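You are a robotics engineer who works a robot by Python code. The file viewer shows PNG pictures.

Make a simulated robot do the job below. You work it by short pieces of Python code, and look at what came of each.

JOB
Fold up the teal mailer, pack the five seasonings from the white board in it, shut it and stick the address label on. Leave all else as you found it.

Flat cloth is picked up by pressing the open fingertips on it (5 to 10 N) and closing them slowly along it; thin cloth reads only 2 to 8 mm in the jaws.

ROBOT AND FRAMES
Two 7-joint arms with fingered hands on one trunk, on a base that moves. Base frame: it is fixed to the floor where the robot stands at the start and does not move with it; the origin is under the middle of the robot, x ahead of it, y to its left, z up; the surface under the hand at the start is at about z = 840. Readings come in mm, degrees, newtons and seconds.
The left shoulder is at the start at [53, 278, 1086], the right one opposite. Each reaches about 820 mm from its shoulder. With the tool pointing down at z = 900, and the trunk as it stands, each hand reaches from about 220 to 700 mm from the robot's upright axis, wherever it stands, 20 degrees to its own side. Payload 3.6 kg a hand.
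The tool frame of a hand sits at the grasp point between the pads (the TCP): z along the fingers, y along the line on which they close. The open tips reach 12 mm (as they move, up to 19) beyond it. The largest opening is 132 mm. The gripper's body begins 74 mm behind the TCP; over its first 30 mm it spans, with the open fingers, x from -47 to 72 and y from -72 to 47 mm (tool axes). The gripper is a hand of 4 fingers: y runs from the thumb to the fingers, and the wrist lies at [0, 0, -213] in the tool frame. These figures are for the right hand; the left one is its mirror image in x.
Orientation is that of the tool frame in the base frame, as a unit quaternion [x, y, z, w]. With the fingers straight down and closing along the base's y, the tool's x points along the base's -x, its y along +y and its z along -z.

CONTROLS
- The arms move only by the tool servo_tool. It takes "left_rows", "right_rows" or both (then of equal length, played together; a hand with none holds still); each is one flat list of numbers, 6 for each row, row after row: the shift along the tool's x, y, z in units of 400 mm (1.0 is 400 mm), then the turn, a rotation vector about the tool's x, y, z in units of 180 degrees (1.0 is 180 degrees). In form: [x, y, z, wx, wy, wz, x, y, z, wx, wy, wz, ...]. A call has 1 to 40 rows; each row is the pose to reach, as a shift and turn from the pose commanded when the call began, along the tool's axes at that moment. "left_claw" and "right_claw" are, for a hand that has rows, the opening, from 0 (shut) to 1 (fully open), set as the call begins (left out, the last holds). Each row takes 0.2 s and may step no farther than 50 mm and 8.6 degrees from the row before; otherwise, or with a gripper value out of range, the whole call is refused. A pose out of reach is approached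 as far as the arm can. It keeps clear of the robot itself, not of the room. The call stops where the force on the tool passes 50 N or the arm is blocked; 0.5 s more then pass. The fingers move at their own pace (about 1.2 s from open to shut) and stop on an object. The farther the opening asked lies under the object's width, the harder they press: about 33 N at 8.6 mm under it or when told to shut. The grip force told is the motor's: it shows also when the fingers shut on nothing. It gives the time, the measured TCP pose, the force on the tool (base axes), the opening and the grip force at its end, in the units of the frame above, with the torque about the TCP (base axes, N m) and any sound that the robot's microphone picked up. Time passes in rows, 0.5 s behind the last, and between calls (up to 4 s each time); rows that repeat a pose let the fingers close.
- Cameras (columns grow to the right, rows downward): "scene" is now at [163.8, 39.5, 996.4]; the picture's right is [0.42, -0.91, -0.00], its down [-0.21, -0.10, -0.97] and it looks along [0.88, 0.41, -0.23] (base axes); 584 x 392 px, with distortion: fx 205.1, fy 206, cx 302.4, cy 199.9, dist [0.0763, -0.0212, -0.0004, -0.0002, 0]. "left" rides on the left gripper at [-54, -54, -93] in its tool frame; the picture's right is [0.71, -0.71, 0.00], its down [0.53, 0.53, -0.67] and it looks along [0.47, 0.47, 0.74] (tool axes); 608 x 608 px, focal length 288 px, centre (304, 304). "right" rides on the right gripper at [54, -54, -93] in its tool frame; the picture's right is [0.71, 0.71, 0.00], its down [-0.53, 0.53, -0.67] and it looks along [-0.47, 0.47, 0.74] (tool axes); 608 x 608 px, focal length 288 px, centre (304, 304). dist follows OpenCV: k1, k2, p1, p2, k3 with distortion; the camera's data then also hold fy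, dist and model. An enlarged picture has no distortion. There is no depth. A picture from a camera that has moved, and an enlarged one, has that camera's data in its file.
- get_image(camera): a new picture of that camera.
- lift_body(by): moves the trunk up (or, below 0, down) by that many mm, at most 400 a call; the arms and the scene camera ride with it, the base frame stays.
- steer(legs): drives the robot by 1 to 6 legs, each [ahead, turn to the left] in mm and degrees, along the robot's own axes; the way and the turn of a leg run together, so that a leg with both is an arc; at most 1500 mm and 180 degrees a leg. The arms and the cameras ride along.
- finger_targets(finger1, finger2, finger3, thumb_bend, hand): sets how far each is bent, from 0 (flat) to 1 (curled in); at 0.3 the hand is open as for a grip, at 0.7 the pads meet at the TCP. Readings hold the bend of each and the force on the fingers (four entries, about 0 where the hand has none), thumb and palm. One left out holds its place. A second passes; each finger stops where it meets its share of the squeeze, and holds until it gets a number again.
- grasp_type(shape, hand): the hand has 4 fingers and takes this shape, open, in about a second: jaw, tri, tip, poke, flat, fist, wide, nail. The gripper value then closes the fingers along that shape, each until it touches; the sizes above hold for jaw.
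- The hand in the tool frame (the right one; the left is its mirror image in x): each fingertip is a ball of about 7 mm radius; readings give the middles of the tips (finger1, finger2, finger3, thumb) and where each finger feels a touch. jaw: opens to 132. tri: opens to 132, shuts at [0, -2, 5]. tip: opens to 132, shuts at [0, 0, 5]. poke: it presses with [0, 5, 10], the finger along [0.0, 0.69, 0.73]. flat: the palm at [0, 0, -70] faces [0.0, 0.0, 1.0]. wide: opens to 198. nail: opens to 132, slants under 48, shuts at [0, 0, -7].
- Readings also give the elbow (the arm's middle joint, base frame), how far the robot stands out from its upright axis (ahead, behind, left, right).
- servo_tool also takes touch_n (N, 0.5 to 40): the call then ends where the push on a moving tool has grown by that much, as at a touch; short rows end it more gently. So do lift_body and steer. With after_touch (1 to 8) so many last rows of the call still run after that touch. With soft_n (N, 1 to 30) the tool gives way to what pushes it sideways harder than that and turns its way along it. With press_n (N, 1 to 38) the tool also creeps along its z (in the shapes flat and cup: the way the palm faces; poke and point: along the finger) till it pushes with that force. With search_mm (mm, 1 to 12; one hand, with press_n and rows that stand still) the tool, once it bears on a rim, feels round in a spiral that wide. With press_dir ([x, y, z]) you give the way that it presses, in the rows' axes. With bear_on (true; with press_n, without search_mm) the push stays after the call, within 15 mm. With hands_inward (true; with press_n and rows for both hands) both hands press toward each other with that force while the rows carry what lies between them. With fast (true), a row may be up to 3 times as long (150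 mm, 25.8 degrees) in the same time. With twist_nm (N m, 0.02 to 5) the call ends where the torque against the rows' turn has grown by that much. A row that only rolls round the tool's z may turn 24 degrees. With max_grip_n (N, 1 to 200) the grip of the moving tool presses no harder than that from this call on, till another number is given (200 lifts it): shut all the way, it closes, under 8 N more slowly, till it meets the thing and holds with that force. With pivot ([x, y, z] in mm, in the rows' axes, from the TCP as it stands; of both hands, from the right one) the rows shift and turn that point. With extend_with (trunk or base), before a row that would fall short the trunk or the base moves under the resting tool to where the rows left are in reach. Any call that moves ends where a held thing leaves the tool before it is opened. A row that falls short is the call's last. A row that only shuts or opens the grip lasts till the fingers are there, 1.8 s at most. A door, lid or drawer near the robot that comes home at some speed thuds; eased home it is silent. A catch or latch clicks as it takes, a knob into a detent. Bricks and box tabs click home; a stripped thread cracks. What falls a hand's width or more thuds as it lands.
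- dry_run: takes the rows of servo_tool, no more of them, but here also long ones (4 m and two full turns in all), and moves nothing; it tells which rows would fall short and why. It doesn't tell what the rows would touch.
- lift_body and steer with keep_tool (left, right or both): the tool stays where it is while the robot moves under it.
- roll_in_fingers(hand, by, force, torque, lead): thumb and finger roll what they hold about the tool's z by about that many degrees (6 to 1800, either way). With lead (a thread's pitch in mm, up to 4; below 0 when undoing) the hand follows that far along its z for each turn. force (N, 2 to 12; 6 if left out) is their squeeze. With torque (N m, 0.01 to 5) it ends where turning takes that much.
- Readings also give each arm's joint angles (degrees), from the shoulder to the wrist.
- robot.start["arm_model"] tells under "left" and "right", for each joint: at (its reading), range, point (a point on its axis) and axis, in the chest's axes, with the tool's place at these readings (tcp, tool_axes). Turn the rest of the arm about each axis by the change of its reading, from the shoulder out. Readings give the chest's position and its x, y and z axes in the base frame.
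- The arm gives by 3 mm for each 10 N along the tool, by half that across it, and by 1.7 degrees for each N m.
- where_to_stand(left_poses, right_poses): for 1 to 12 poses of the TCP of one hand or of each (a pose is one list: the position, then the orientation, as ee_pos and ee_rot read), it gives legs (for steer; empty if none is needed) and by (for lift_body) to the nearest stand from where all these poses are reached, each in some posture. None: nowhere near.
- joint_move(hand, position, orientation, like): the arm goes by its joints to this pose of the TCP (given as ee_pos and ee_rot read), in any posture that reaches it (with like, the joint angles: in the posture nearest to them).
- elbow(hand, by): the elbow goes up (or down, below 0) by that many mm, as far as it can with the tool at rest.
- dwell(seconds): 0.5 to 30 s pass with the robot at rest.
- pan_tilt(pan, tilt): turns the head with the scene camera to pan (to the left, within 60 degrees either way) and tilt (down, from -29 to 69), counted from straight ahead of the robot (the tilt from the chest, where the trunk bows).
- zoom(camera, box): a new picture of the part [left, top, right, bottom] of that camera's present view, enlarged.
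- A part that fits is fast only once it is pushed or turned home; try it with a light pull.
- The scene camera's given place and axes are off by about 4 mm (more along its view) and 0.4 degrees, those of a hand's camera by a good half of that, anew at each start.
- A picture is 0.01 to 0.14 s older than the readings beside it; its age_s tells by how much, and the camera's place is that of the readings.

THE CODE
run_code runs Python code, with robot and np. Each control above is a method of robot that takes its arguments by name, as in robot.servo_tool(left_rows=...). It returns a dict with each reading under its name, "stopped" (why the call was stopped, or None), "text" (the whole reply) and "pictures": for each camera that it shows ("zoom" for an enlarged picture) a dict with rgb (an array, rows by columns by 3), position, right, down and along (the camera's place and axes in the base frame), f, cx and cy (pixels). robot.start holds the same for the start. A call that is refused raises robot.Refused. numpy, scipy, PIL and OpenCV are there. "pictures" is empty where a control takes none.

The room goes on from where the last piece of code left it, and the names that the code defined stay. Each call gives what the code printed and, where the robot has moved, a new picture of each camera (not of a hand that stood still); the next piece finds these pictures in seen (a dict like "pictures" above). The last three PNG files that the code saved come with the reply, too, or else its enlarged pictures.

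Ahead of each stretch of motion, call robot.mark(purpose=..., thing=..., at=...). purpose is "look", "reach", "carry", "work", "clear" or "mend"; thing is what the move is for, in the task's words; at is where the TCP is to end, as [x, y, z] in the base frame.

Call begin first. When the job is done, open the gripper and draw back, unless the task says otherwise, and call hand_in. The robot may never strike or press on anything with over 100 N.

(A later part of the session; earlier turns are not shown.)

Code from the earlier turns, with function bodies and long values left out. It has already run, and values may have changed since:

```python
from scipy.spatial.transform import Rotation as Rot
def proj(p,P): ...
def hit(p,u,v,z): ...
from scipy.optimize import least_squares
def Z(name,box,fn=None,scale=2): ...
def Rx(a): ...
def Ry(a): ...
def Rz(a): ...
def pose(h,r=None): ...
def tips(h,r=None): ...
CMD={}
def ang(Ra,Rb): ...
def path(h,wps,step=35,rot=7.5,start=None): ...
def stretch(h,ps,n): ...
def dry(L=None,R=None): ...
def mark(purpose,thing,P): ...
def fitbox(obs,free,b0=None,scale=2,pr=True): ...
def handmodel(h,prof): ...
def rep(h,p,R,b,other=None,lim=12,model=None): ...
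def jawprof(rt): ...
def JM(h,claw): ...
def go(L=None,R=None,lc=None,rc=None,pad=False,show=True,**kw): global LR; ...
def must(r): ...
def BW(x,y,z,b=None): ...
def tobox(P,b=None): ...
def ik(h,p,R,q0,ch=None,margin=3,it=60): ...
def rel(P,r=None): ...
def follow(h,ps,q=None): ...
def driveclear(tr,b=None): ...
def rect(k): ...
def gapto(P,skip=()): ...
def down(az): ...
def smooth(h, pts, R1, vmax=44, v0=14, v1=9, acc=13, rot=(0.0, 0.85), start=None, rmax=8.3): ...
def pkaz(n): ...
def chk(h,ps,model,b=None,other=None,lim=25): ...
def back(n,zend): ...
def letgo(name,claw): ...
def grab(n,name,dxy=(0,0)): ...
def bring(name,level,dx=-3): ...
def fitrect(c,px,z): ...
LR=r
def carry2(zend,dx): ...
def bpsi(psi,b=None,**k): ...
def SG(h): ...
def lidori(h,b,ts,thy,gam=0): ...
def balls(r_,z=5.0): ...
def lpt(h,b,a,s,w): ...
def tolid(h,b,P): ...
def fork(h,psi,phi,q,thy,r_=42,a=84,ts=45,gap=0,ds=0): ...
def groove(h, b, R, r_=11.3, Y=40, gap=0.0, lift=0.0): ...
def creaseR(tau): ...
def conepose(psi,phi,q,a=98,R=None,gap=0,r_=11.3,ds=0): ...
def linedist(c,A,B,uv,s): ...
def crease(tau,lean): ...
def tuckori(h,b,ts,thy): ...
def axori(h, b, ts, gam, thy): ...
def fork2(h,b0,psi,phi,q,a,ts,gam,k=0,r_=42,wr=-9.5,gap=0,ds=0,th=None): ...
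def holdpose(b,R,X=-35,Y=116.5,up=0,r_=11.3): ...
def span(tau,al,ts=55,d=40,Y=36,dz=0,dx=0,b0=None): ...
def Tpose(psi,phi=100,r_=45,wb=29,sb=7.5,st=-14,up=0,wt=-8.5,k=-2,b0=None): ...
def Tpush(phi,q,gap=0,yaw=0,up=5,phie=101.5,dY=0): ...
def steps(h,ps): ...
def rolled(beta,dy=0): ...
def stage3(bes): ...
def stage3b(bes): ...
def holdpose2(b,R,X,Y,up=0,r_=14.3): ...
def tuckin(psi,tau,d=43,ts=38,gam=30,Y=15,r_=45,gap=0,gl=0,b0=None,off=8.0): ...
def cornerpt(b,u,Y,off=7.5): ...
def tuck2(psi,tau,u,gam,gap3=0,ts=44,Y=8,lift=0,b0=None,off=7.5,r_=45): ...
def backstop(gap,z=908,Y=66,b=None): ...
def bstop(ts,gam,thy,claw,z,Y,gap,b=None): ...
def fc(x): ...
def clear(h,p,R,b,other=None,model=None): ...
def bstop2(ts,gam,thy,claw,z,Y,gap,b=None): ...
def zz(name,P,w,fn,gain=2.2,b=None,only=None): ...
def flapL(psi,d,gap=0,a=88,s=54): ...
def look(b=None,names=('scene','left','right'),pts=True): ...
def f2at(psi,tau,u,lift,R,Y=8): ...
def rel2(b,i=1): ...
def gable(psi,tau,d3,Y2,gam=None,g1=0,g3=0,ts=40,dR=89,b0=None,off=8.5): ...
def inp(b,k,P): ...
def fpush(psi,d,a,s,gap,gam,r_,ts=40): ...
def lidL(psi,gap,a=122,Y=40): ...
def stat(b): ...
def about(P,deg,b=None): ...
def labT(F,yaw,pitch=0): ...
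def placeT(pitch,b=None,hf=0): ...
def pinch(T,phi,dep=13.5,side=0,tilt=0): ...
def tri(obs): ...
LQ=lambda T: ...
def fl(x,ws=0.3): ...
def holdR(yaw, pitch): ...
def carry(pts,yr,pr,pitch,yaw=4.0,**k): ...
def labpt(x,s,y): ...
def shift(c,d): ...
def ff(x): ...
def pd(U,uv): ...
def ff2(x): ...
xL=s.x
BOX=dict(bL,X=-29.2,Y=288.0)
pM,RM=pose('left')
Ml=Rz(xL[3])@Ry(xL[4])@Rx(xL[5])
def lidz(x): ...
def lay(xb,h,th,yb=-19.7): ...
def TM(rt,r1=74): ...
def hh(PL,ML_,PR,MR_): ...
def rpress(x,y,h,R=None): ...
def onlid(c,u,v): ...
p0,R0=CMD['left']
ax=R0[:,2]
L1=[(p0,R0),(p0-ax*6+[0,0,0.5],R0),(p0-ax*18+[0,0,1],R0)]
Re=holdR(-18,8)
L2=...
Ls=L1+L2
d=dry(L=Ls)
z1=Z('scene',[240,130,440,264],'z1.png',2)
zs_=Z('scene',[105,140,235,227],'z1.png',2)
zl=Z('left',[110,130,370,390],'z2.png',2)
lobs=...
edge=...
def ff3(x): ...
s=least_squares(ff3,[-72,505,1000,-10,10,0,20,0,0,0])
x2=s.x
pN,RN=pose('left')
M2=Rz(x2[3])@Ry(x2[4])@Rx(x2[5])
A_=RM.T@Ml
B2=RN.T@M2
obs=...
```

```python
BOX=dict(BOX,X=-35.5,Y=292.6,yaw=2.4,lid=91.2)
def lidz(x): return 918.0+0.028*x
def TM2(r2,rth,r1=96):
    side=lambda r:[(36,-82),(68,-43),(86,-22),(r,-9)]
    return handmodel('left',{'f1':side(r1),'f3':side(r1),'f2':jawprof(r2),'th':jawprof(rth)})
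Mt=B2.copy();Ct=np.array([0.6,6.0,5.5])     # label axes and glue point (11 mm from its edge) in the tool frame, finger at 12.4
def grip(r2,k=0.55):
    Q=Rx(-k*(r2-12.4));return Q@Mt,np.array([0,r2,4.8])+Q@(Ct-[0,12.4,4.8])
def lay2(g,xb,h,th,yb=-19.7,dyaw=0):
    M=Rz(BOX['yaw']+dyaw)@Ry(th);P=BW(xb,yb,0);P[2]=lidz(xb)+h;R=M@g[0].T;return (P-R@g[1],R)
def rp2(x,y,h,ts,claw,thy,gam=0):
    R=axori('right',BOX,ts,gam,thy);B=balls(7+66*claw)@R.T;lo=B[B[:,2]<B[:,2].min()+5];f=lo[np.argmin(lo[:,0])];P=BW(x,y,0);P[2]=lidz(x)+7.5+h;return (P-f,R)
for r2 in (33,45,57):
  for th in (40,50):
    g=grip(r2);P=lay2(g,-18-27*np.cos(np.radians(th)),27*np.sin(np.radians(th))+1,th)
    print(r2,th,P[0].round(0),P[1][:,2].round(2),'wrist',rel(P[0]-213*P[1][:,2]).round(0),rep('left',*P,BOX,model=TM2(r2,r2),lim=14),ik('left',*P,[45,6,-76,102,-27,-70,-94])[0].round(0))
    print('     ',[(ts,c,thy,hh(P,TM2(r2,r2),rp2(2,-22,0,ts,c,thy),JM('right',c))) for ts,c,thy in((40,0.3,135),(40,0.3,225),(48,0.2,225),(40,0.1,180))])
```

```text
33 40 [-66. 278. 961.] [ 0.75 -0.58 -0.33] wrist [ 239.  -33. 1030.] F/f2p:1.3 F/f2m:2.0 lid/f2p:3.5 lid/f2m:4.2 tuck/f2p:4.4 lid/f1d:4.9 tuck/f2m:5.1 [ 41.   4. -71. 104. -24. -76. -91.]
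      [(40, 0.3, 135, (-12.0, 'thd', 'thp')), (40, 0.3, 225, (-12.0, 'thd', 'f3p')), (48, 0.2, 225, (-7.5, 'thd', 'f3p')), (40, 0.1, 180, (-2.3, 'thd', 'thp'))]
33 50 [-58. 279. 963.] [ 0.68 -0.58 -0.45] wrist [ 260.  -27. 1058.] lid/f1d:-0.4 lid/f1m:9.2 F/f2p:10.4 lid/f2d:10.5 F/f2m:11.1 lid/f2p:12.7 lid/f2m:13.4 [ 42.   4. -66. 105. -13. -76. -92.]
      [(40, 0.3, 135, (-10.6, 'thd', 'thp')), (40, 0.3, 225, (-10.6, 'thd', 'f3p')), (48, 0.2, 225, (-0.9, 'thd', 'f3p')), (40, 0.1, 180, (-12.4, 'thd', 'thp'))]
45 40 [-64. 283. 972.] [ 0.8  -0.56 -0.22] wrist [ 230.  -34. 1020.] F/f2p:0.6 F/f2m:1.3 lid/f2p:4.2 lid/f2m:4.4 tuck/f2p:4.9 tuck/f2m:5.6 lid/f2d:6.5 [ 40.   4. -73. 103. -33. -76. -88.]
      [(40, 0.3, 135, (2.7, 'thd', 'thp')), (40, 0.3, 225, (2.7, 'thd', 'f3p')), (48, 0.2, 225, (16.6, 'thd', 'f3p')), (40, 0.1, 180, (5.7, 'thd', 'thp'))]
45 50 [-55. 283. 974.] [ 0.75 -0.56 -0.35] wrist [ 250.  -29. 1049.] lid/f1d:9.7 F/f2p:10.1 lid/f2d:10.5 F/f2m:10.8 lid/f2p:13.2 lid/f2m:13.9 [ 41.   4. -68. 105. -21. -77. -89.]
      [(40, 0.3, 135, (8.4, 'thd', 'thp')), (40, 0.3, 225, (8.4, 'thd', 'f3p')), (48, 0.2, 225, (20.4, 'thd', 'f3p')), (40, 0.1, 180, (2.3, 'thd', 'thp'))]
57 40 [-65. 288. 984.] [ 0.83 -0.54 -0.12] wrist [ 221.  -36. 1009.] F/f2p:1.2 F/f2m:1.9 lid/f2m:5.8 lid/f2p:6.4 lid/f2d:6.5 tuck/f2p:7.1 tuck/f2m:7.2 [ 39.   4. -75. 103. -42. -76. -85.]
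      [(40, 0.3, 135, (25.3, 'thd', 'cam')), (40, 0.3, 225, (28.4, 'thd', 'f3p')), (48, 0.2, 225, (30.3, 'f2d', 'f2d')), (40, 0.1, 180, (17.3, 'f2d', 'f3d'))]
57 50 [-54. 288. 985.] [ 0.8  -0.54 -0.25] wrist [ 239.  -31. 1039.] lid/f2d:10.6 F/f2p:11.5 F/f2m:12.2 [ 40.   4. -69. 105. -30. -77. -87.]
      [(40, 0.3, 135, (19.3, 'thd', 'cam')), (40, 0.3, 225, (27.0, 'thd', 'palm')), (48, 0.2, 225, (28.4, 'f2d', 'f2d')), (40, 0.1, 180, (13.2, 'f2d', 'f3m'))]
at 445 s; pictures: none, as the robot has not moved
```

```python
cR=0.3;MR=JM('right',cR)
g0=grip(12.4);g1=grip(57)
H0=lay2(g0,-30,92,16,-12);H1=lay2(g1,-20,92,30)
p0=CMD['left'][0]
La=smooth('left',[(-68,400,1018),H0[0]],H0[1],v0=12,v1=12,acc=11,vmax=36,rot=(0.05,0.9))
Lb=path('left',[(H1[0],H1[1],14)],start=La[-1])
Rsb=rp2(4,-100,45,40,cR,225)
p1,R1=pose('right')
Ra=[(p1+[0,0,5],CMD['right'][1])]+smooth('right',[p1+[0,-15,28],Rsb[0]],Rsb[1],start=(p1+[0,0,5],CMD['right'][1]),v0=10,v1=7,acc=6,vmax=22,rot=(0.08,1.0))
print(H0[0].round(0),H1[0].round(0),steps('left',La+Lb),steps('right',Ra))
chk('left',La,TM2(12.4,13));chk('left',Lb,TM2(57,57));chk('right',Ra[1:],MR)
n=max(len(La),len(Ra));print([hh(a,TM2(12.4,13),b,MR)[0] for a,b in zip(stretch('left',La,n),stretch('right',Ra,n))],hh(H1,TM2(57,57),Rsb,MR))
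PLf=lay2(g1,-35.4,21.7,50)
_=dry(L=La+Lb+path('left',[PLf,(PLf[0]+[-25,0,8],None)],start=H1),R=Ra)
```

```text
[ -68.  283. 1016.] [ -55.  288. 1059.] [(11, 0.0), (21, 2.8), (31, 4.2), (33, 4.4), (33, 4.4), (33, 4.4), (31, 4.2), (21, 1.3), (11, 0.0), (11, 4.0), (11, 4.0), (11, 4.0), (11, 4.0)] [(8, 0.0), (9, 0.4), (14, 7.1), (15, 7.5), (15, 7.5), (15, 7.5), (15, 7.5), (12, 5.8), (6, 3.1)]
9 rows []
4 rows []
8 rows [('lid', (14.1, 'f2d', 0)), ('B', (23.0, 'f2d', 0))]
[181.0, 166.1, 147.3, 133.9, 114.0, 93.1, 73.9, 61.7, 55.5] (44.9, 'f2d', 'f3d')
every row is in reach
left fingertips at the last pose, as now bent (base frame): [[393.0, 293.0, 953.0], [393.0, 199.0, 979.0], [373.0, 121.0, 1035.0], [401.0, 209.0, 1002.0]]
right fingertips at the last pose, as now bent (base frame): [[512.0, 147.0, 969.0], [473.0, 130.0, 969.0], [461.0, 160.0, 996.0], [500.0, 177.0, 996.0]]
at 445 s; pictures: scene
```

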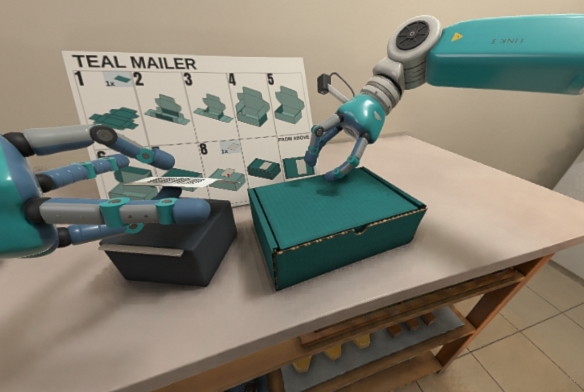

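```python
Rsb=rp2(4,-118,42,40,cR,225)
Ra=[(p1+[0,0,5],CMD['right'][1])]+smooth('right',[p1+[0,-15,28],Rsb[0]],Rsb[1],start=(p1+[0,0,5],CMD['right'][1]),v0=10,v1=7,acc=6,vmax=22,rot=(0.06,1.0))
print(steps('right',Ra))
mark('mend','address label',PLf[0])
must(go(L=La,R=Ra,rc=cR,show=False))
Lb=path('left',[(H1[0],H1[1],14)])
r=go(L=Lb,lc=(57-7)/66);print(r['left_fingertips'])
look(None,('left','right'),pts=False)
```

```text
[(8, 0.0), (10, 1.0), (15, 6.3), (19, 7.9), (19, 7.9), (19, 7.9), (18, 7.5), (12, 5.1), (7, 2.8)]
t=448.3 stopped=None chestz=1208.8
 l: p[ -53.9  289.9 1058.1] z[ 0.84 -0.54  0.03] y[-0.11 -0.23 -0.97] F[-0.4 -0.9  0. ] w108.1 ff[0.0, 0.8, 0.1, 0.0, 0.0, 0.0] q[ 48   6 -75 108 -42 -81 -89]
 r: p[ -7.9 186.4 981. ] z[-0.03  0.65 -0.76] y[-0.68 -0.57 -0.46] F[-0.2 -0.5  0.1] w40.2 ff[0.0, 0.1, 0.1, 0.0, 0.0, 0.1] q[ 60  52 -55  79 -65  78 -30]
 >> left_touch: [-, [-0.9, 69.9, 2.9], -, -]
 >> left joints allow a turn about the tool's z of: [140.0, -80.0]
[[-96.6, -0.1, -9.3], [-0.3, 74.0, -1.5], [95.7, 0.4, -11.0], [0.1, -55.3, 4.8]]
at 449 s; pictures: scene, right, left, o_left.png, o_right.png
```

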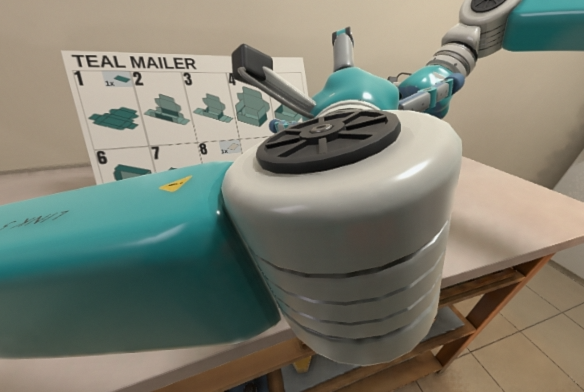

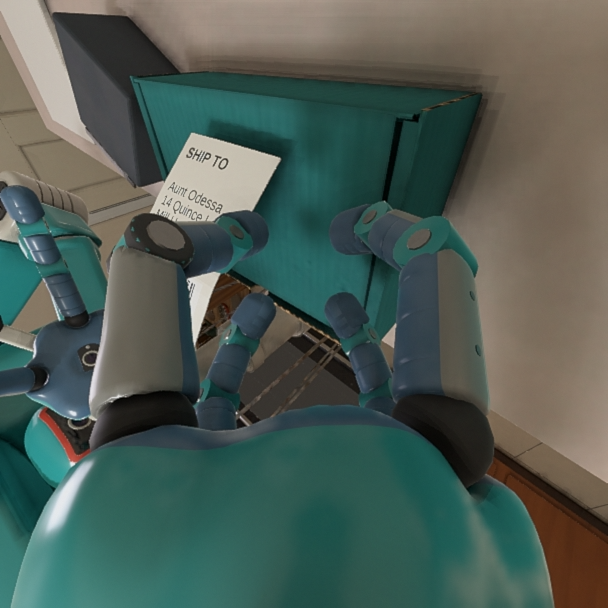

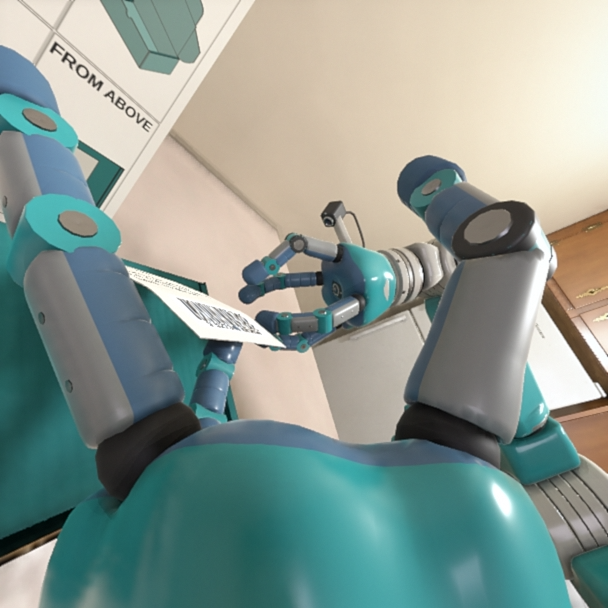

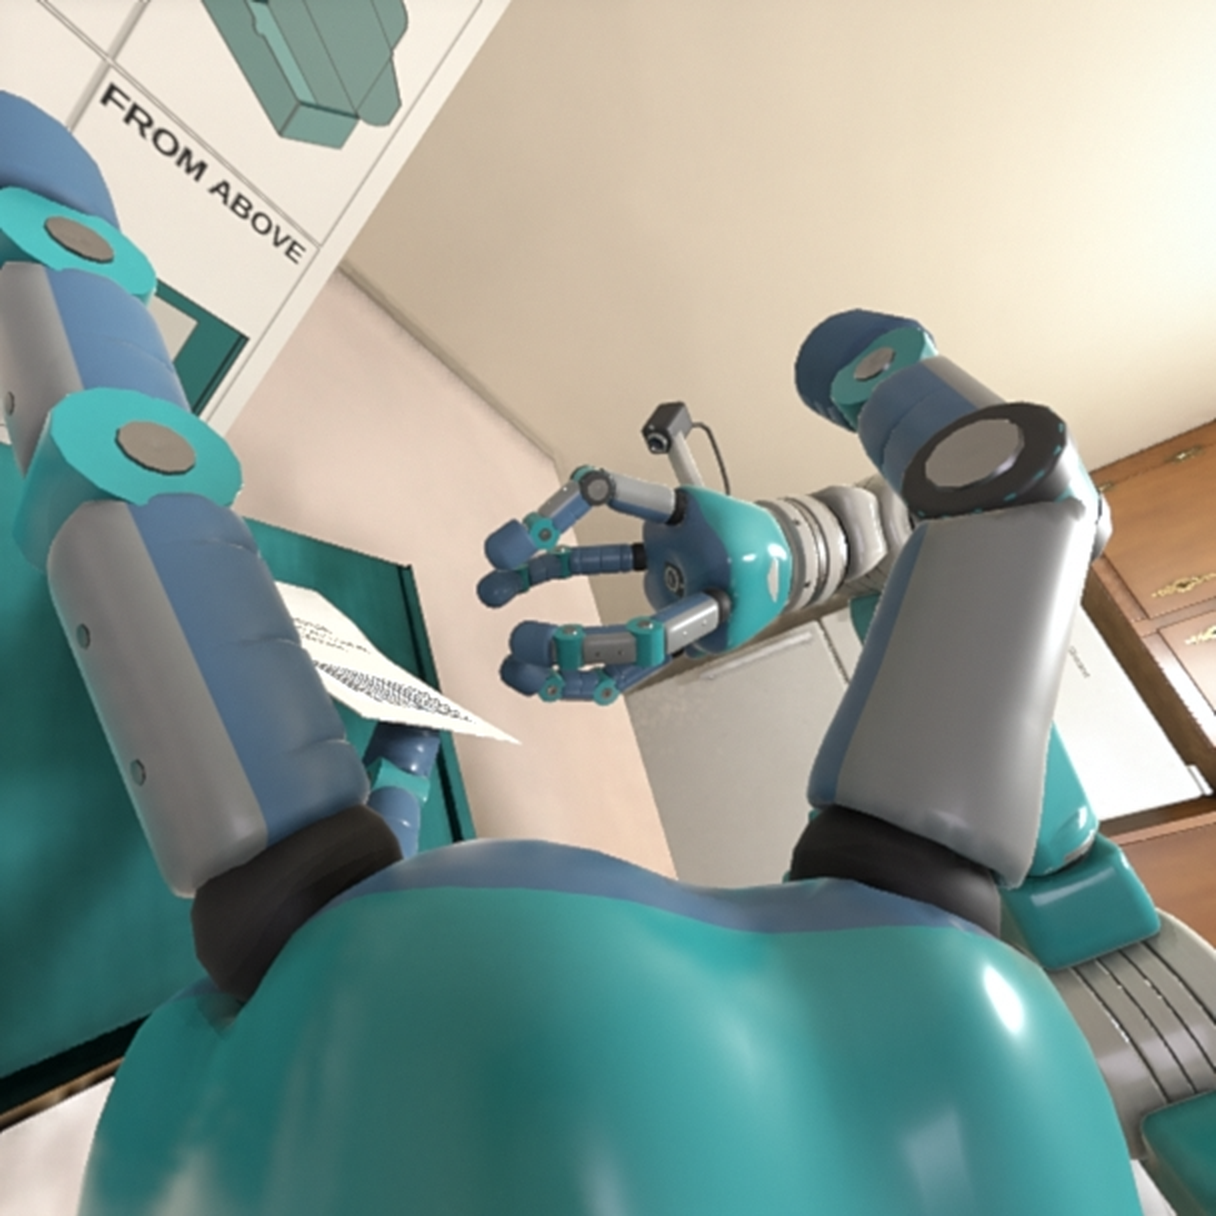

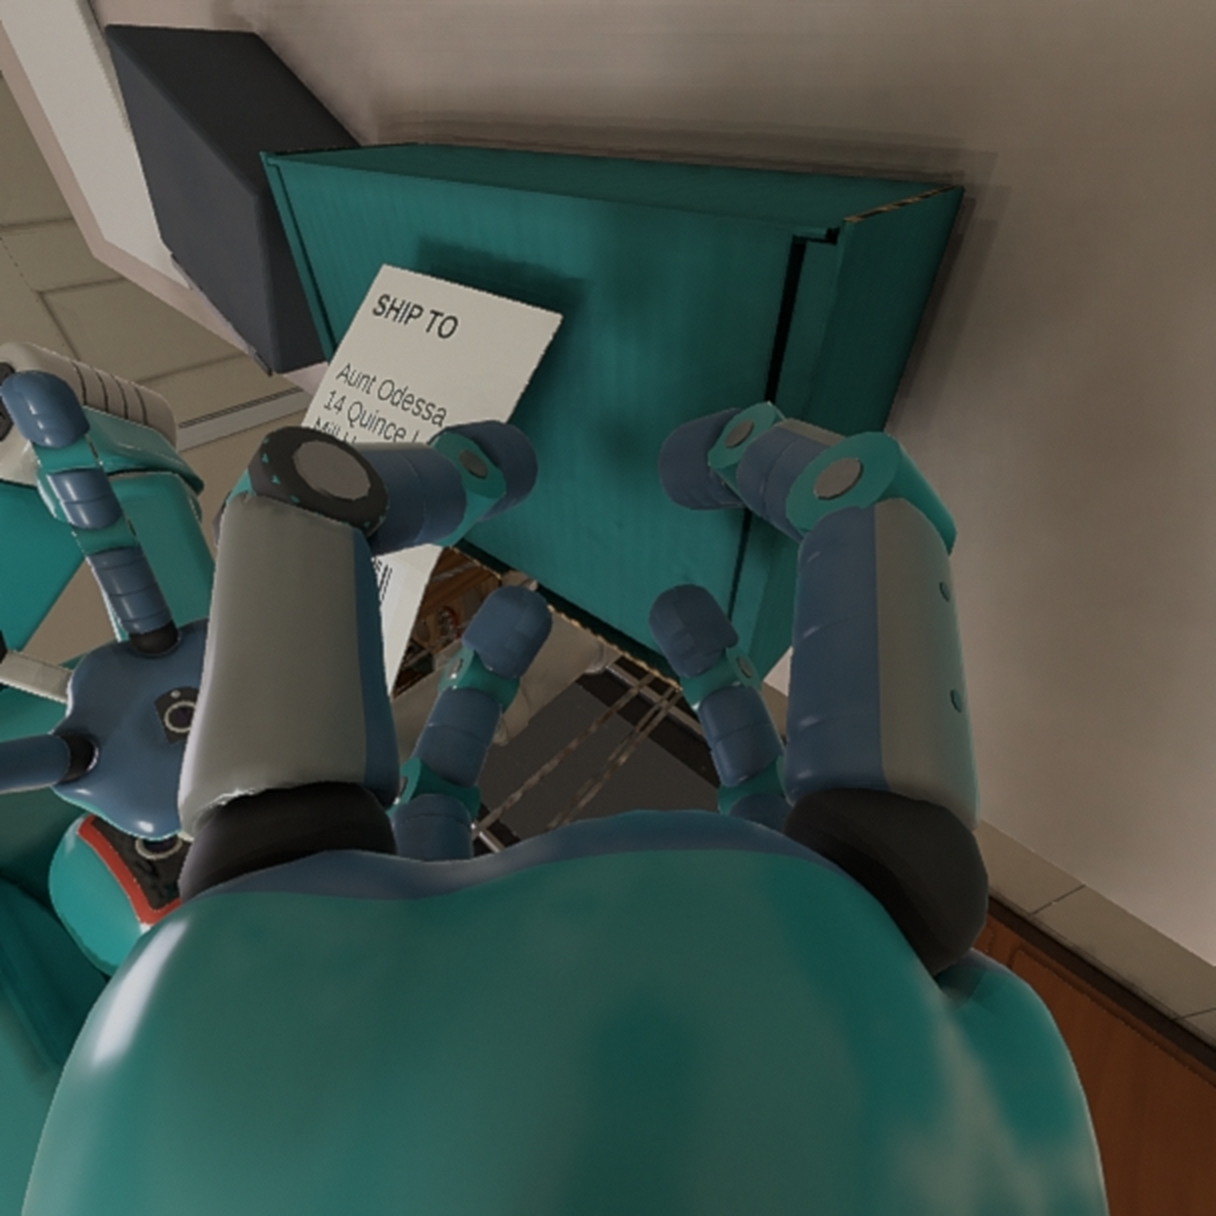

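```python
r=robot.get_image(camera='left');print(r['text'][:900])
zl=Z('left',[110,230,310,430],'z1.png',2);zr=Z('right',[110,50,500,440],'z2.png',2)
```

```text
taken
at 450 s; pictures: z1.png, z2.png
```

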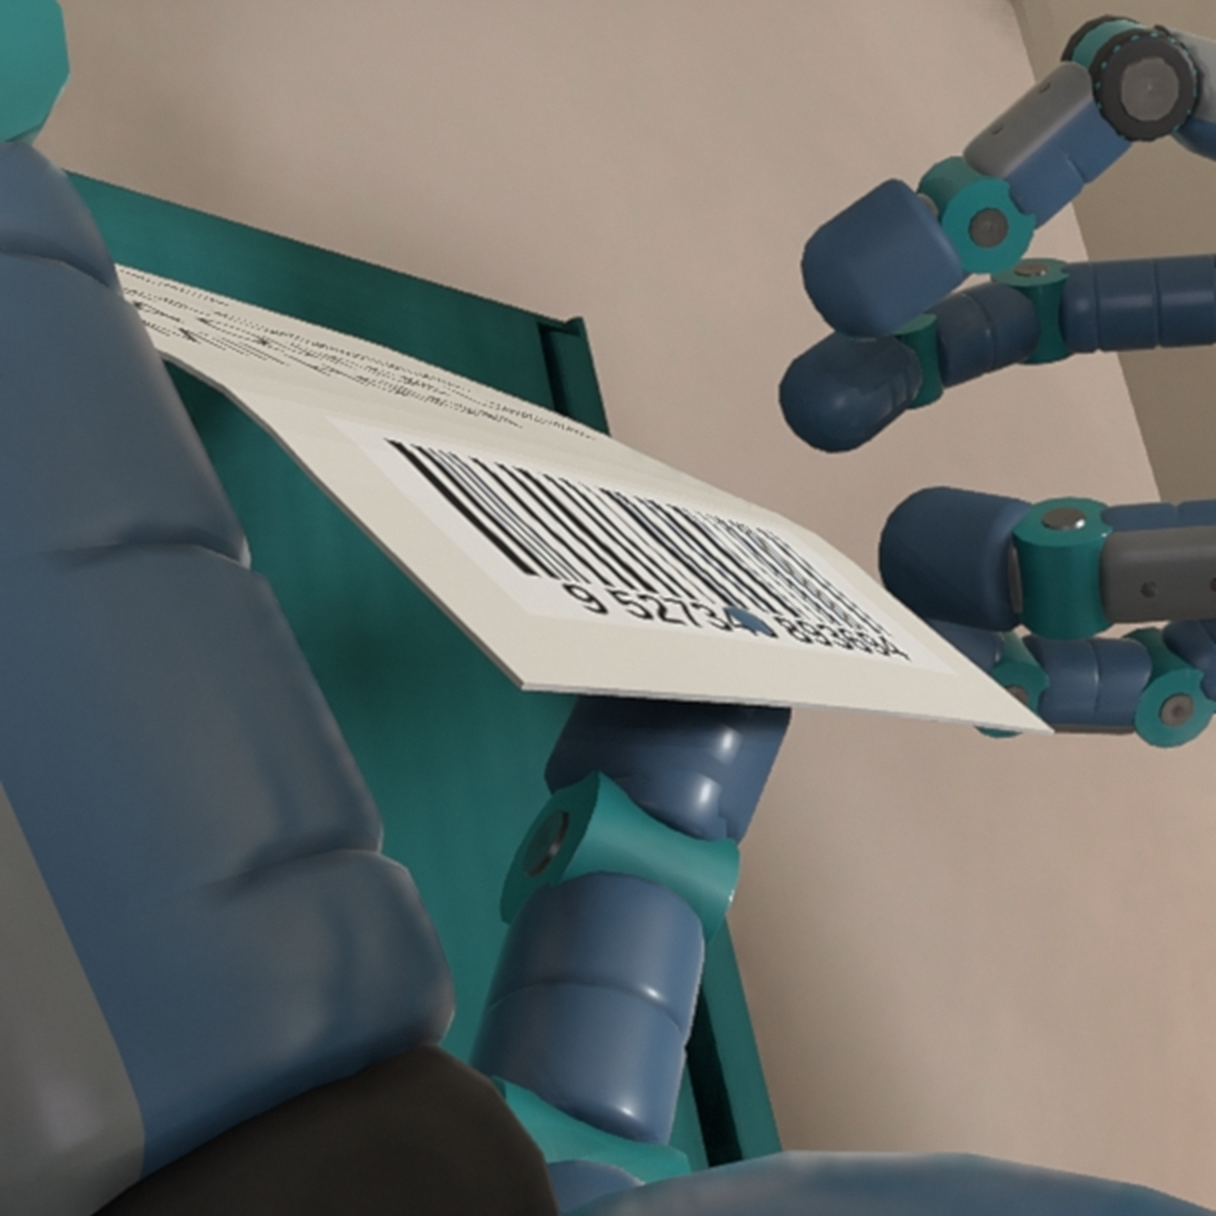

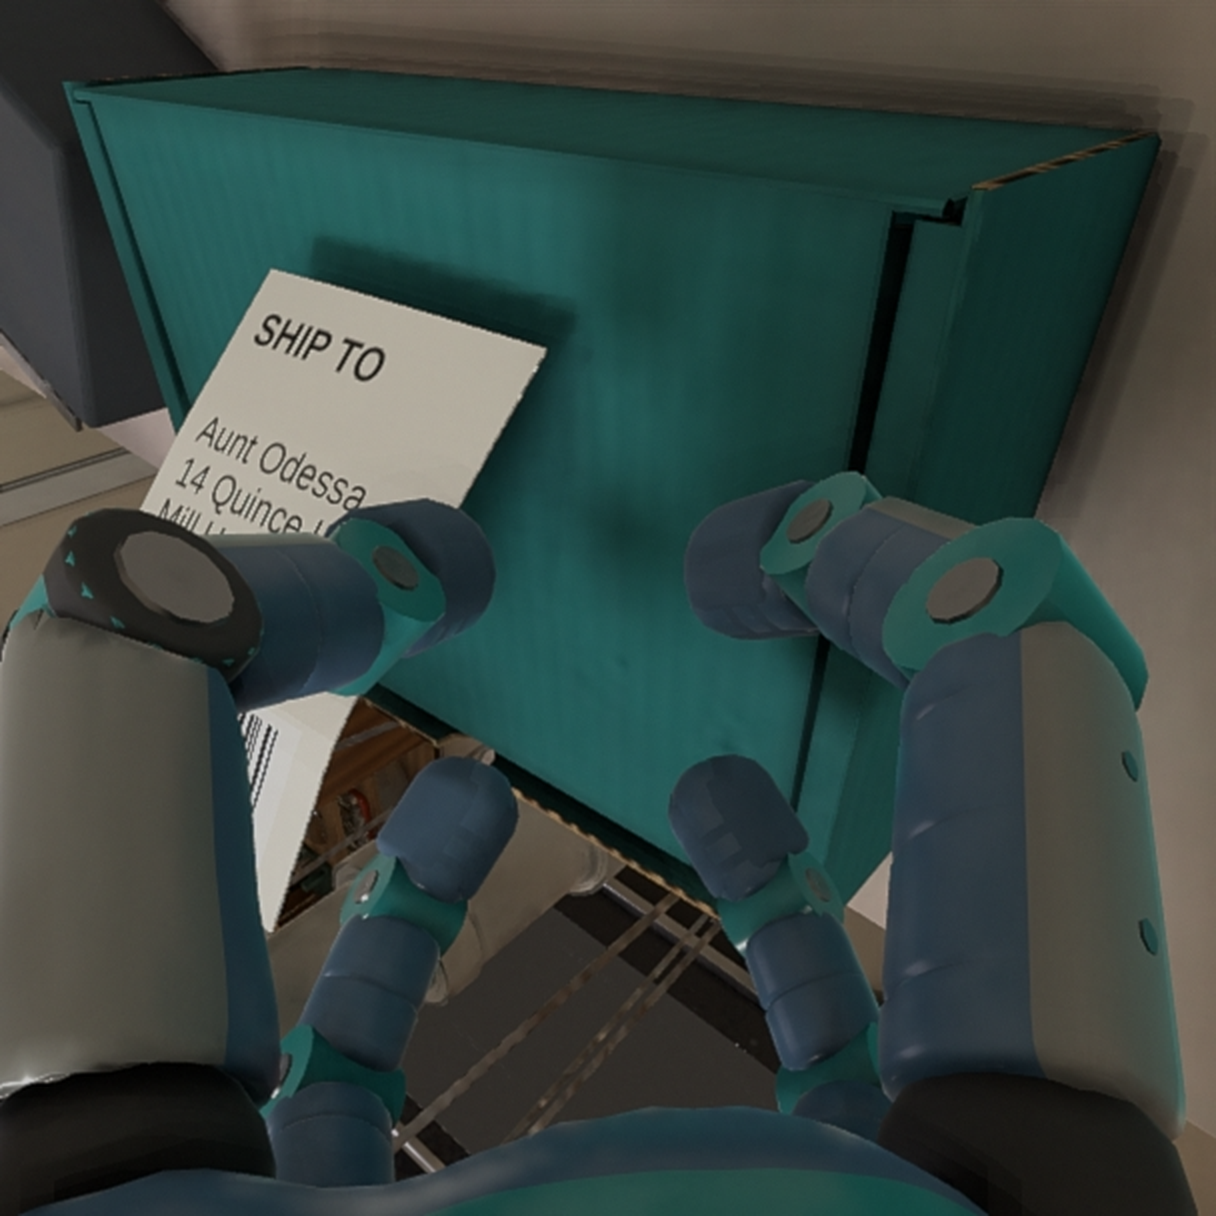

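```python
look(None)
print(LR['left_fingertips'],LR.get('left_finger_bends'))
print([k for k in LR.keys()])
```

```text
[[-96.6, -0.1, -9.3], [-0.3, 74.0, -1.5], [95.7, 0.4, -11.0], [0.1, -55.3, 4.8]] None
['stopped', 'text', 'time', 'left_ee_pos', 'left_ee_rot', 'left_contact_force', 'left_wrist_torque', 'left_grip_width', 'left_gripper_force', 'left_shape', 'left_bend', 'left_finger forces', 'left_fingertips', 'left_touch', 'left_joint angles', 'left_elbow', 'right_ee_pos', 'right_ee_rot', 'right_contact_force', 'right_wrist_torque', 'right_grip_width', 'right_gripper_force', 'right_shape', 'right_bend', 'right_finger forces', 'right_fingertips', 'right_joint angles', 'right_elbow', "left joints allow a turn about the tool's z of", 'trunk travel left (down, up)', 'robot x, y, heading', 'stands out', 'chest position', 'chest axes', 'head pan, tilt', 'pictures']
at 450 s; pictures: o_scene.png, o_left.png, o_right.png
```

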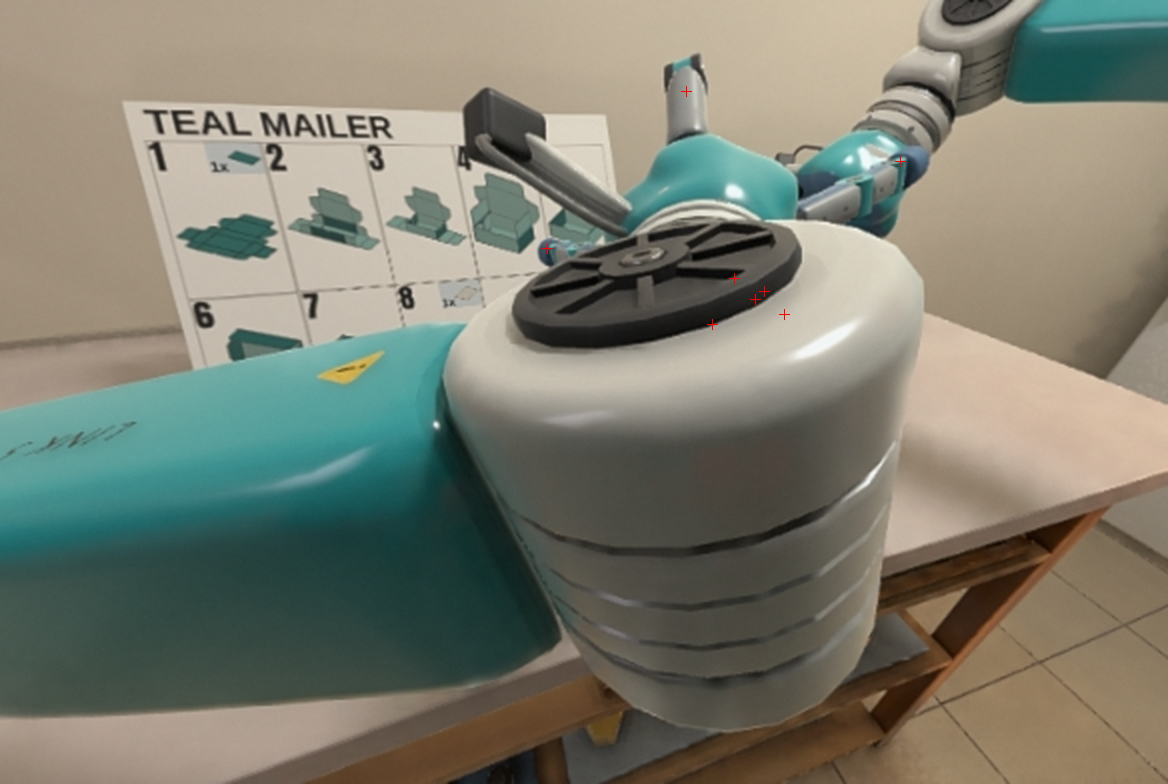

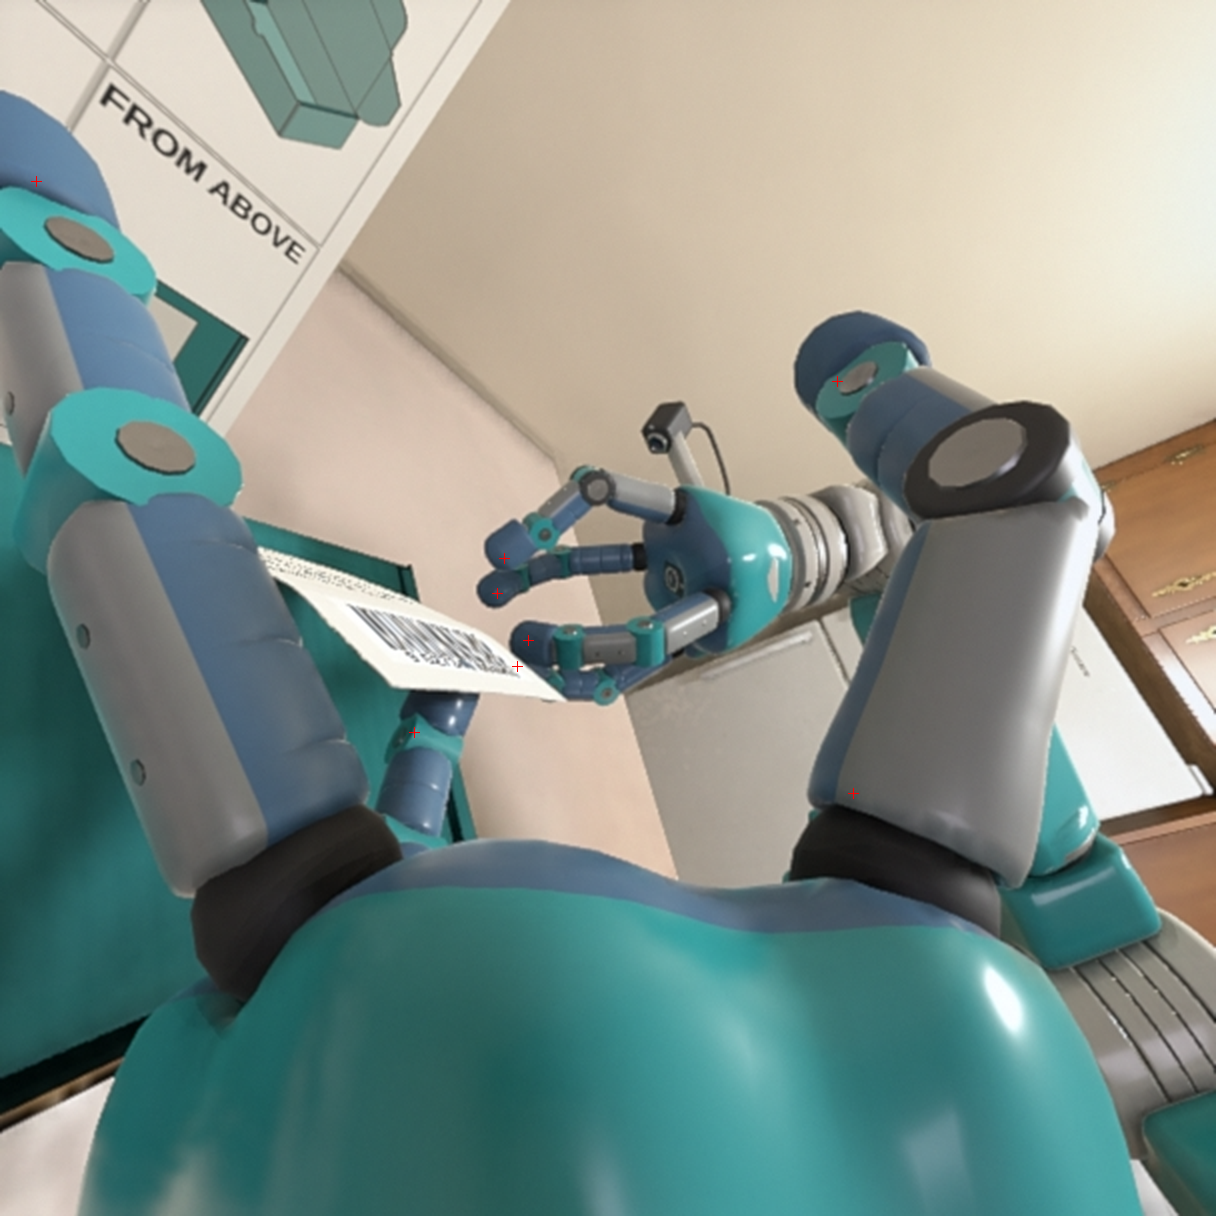

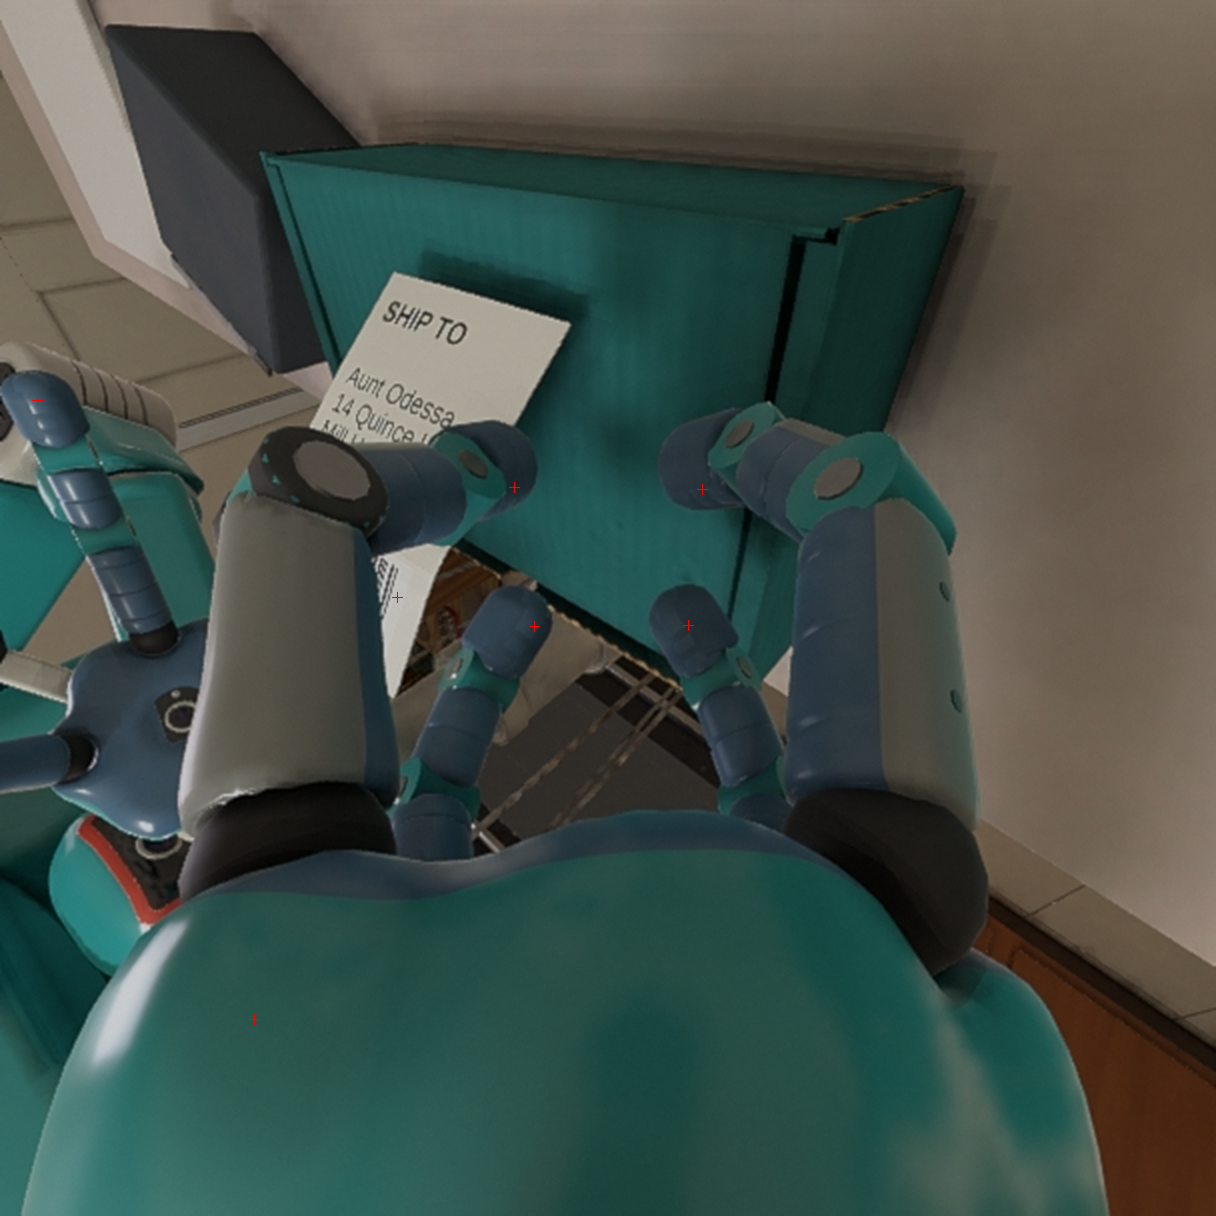

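```python
r=robot.dry_run(left_rows=[0,0,0,0,0,0]);print(r['text'][:1500])
```

```text
every row is in reach
left fingertips at the last pose, as now bent (base frame): [[424.0, 306.0, 1034.0], [417.0, 198.0, 1003.0], [384.0, 125.0, 1082.0], [421.0, 226.0, 1113.0]]
at 450 s; pictures: scene, left
```

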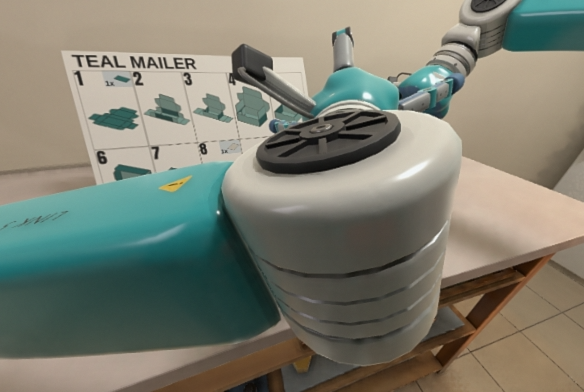

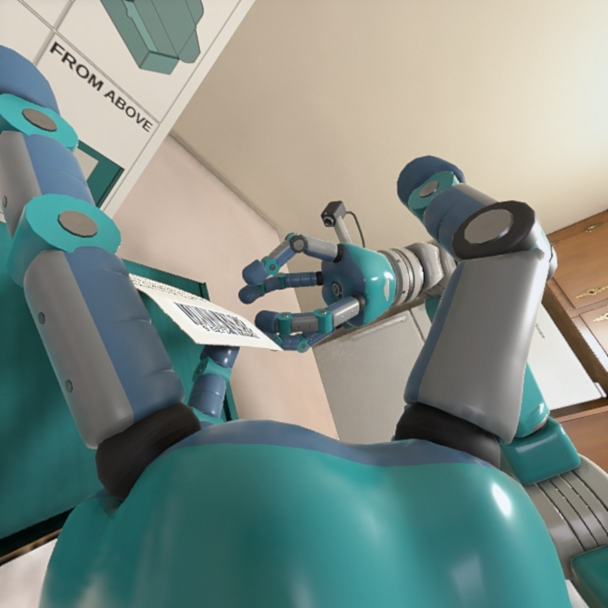

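```python
from scipy.optimize import least_squares
lobs=[(zl,(523,686),0,38.1),(zl,(1053,732),0,-38.1),(zr,(272,269),114.3,38.1),(zr,(546,349),114.3,-38.1),(zr,(275,932),0,-38.1)]
edge=[(zl,(295,455),38.1),(zl,(222,385),38.1),(zl,(160,355),38.1),(zl,(775,515),-38.1),(zl,(880,590),-38.1),(zr,(462,505),-38.1),(zr,(358,700),-38.1),(zr,(140,510),38.1)]
def ff4(x):
    w=lambda c:1 if c is zl else 0.7
    sh=lambda c:c if c is zl else shift(c,x[8:10])
    o=[(proj(sh(c),labpt(x,s,y))*2-uv)*w(c) for c,uv,s,y in lobs]
    return np.r_[np.concatenate(o),[w(c)*pd(proj(sh(c),np.array([labpt(x,s,y) for s in(0,38.1,76.2,114.3)]))*2,np.array(uv,float)) for c,uv,y in edge],(x[8:10]-[-8,-9])*0.5]
x0=[-65,270,1015,2.4,30,0,16,3,-8,-9]
s=least_squares(ff4,x0);xl=s.x;print(xl.round(1));print(s.fun.round(1))
for ss in (0,11,38.1,76.2,114.3): print(ss,labpt(xl,ss,0).round(1),tobox(labpt(xl,ss,0)).round(1))
pL,RL=pose('left')
Mw=Rz(xl[3])@Ry(xl[4])@Rx(xl[5])
gn=(RL.T@Mw,RL.T@(labpt(xl,11,0)-pL));print(gn,g1,ang(gn[0],g1[0]))
print('tip ball',tips('left')[1])
zs_=shift(zr,xl[8:10])
for nm,uv in (('sLback',(64,82)),('sRback',(975,188)),('lidBR',(893,210))): print(nm,tobox(hit(zs_,uv[0]/2,uv[1]/2,920.5)).round(1))
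print(tobox(hit(zs_,1160/2,137/2,840.5)).round(1),tobox(hit(zl,582/2,317/2,920.5)).round(1))
```

```text
[ -63.5  274.  1015.3    2.4   33.9    2.5   15.7   -0.6    0.    -5.5]
[ 0.9  0.1 -1.5  0.4 -0.5 -0.7  2.3 -0.7 -2.2  1.3  1.6 -0.5 -0.4  0.8 -1.3 -1.   1.4  0.8  4.   1.8]
0 [ -63.5  274.  1015.3] [-28.7 -17.4 172.7]
11 [ -54.3  274.4 1009.1] [-19.6 -17.4 166.6]
38.1 [-31.9 275.3 994. ] [  2.9 -17.4 151.5]
76.2 [ -7.2 276.8 965. ] [ 27.6 -17.  122.4]
114.3 [ 17.7 278.3 936.2] [ 52.5 -16.5  93.6]
(array([[-0.60729454, -0.79174244, -0.06585782],
       [ 0.43800291, -0.2644962 , -0.85918288],
       [ 0.6628324 , -0.55062299,  0.50741259]]), array([ 0.24629778, 50.96524369,  6.45059484])) (array([[-0.60975377, -0.78992373, -0.06496807],
       [ 0.37923469, -0.21879267, -0.89906108],
       [ 0.69597514, -0.57284402,  0.43297613]]), array([ 0.6       , 51.46825706,  8.09390651])) 4.842160338166253
tip ball [-63.34083557 273.74873327 986.47873261]
sLback [ 78.2 127.1  78. ]
sRback [  78.8 -115.9   78. ]
lidBR [  75.3 -105.5   78. ]
[  77.4 -116.    -2. ] [  79.1 -119.9   78. ]
at 450 s; pictures: none, as the robot has not moved
```

```python
g1=gn
BOX['Y']+=3.0
ML=TM2(57,57)
def laypath():
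    o=[lay2(g1,-13,82,34),lay2(g1,-8,73,34)]
    for h1,th,xe in ((52,35.5,64.5),(45,37,63.5),(37.5,39,62.5),(30,41,61.5),(22,43.5,60.5),(15,46,59.7),(8,48.3,58.8),(3.5,49.5,58.2),(0.9,50,57.8)):
        t=np.radians(th);o.append(lay2(g1,xe-27.1*np.cos(t)-np.sqrt(76.2**2-h1**2),h1+27.1*np.sin(t),th))
    return o
ps=laypath();print(steps('left',ps));chk('left',ps,ML)
print(rep('left',*ps[-1],BOX,None,20,ML))
print([hh(P,ML,CMD['right'],MR) for P in ps[::3]])
PR=rp2(2,-22,0,40,cR,225);print('right press vs left',hh(ps[-1],ML,PR,MR))
dry(L=ps);print(ps[-1][0],ps[-1][1][:,2],ps[-1][1][:,1])
print(follow('left',ps)[-1])
print(tobox(ps[-1][0]+ps[-1][1]@[0,57,4.8]))
```

```text
[(12, 2.5), (10, 0.0), (7, 1.5), (8, 1.5), (8, 2.0), (7, 2.0), (8, 2.5), (7, 2.5), (7, 2.3), (4, 1.2), (3, 0.5)]
11 rows [('F', (8.6, 'f2p', 10)), ('lid', (9.6, 'f2d', 10)), ('tuck', (12.5, 'f2p', 10))]
F/f2p:8.6 F/f2m:9.3 lid/f2d:9.6 lid/f2p:11.2 lid/f2m:11.4 tuck/f2p:12.5 tuck/f2m:12.8
[(60.2, 'f2d', 'f3d'), (60.7, 'f3d', 'f3p'), (59.0, 'f3d', 'f3p'), (52.7, 'f3d', 'f3p')]
right press vs left (27.1, 'f2d', 'f2d')
every row is in reach
left fingertips at the last pose, as now bent (base frame): [[410.0, 303.0, 946.0], [401.0, 192.0, 934.0], [391.0, 130.0, 1027.0], [429.0, 235.0, 1034.0]]
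[-57.14368823 292.21765292 984.97131776] [ 0.83710406 -0.51602134 -0.18160056] [-0.36522311 -0.28003579 -0.8878018 ]
(array([ 41.09386357,   3.6381913 , -73.27432175, 103.61165742, -35.88275383, -79.10171586, -81.488683  ]), np.float64(5.472896935227225e-05))
[-39.3233654  -20.19231024  90.95248746]
at 450 s; pictures: scene
```

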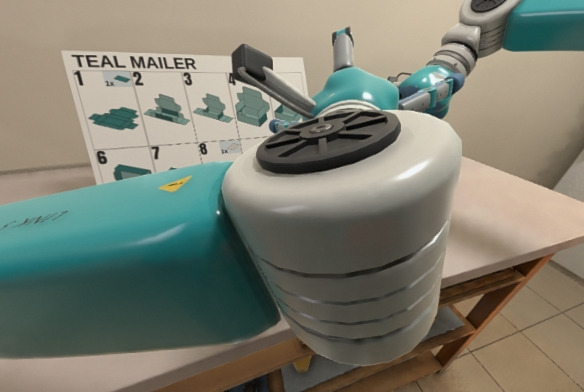

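```python
mark('mend','address label',ps[-1][0])
r=go(L=ps,touch_n=4)
print(r['stopped'],r['left_fingertips'],r['left_finger forces'])
look(None,('left','right'),False)
```

```text
t=453.9 stopped=None chestz=1208.8
 l: p[-58.9 290.2 984.8] z[ 0.84 -0.51 -0.18] y[-0.36 -0.27 -0.89] F[-0.4  0.8 -0.6] w99.3 ff[0.0, 0.8, 0.0, 0.1, 0.1, 0.0] q[ 41   3 -73 104 -36 -79 -82]
 r: p[ -8.2 186.5 981.1] z[-0.03  0.64 -0.76] y[-0.68 -0.57 -0.46] F[-0.4  0.   0.5] w40.2 ff[0.0, 0.0, 0.0, 0.0, 0.0, 0.0] q[ 60  53 -55  79 -65  78 -30]
 >> left_touch: [-, [0.2, 51.3, 7.5], -, -]
 >> left joints allow a turn about the tool's z of: [150.0, -70.0]
None [[-96.6, -0.1, -9.3], [0.2, 56.5, 4.6], [95.7, 0.4, -11.0], [-0.3, -55.5, 5.9]] [0.0, 0.8, 0.0, 0.1, 0.1, 0.0]
at 454 s; pictures: scene, left, o_left.png, o_right.png
```

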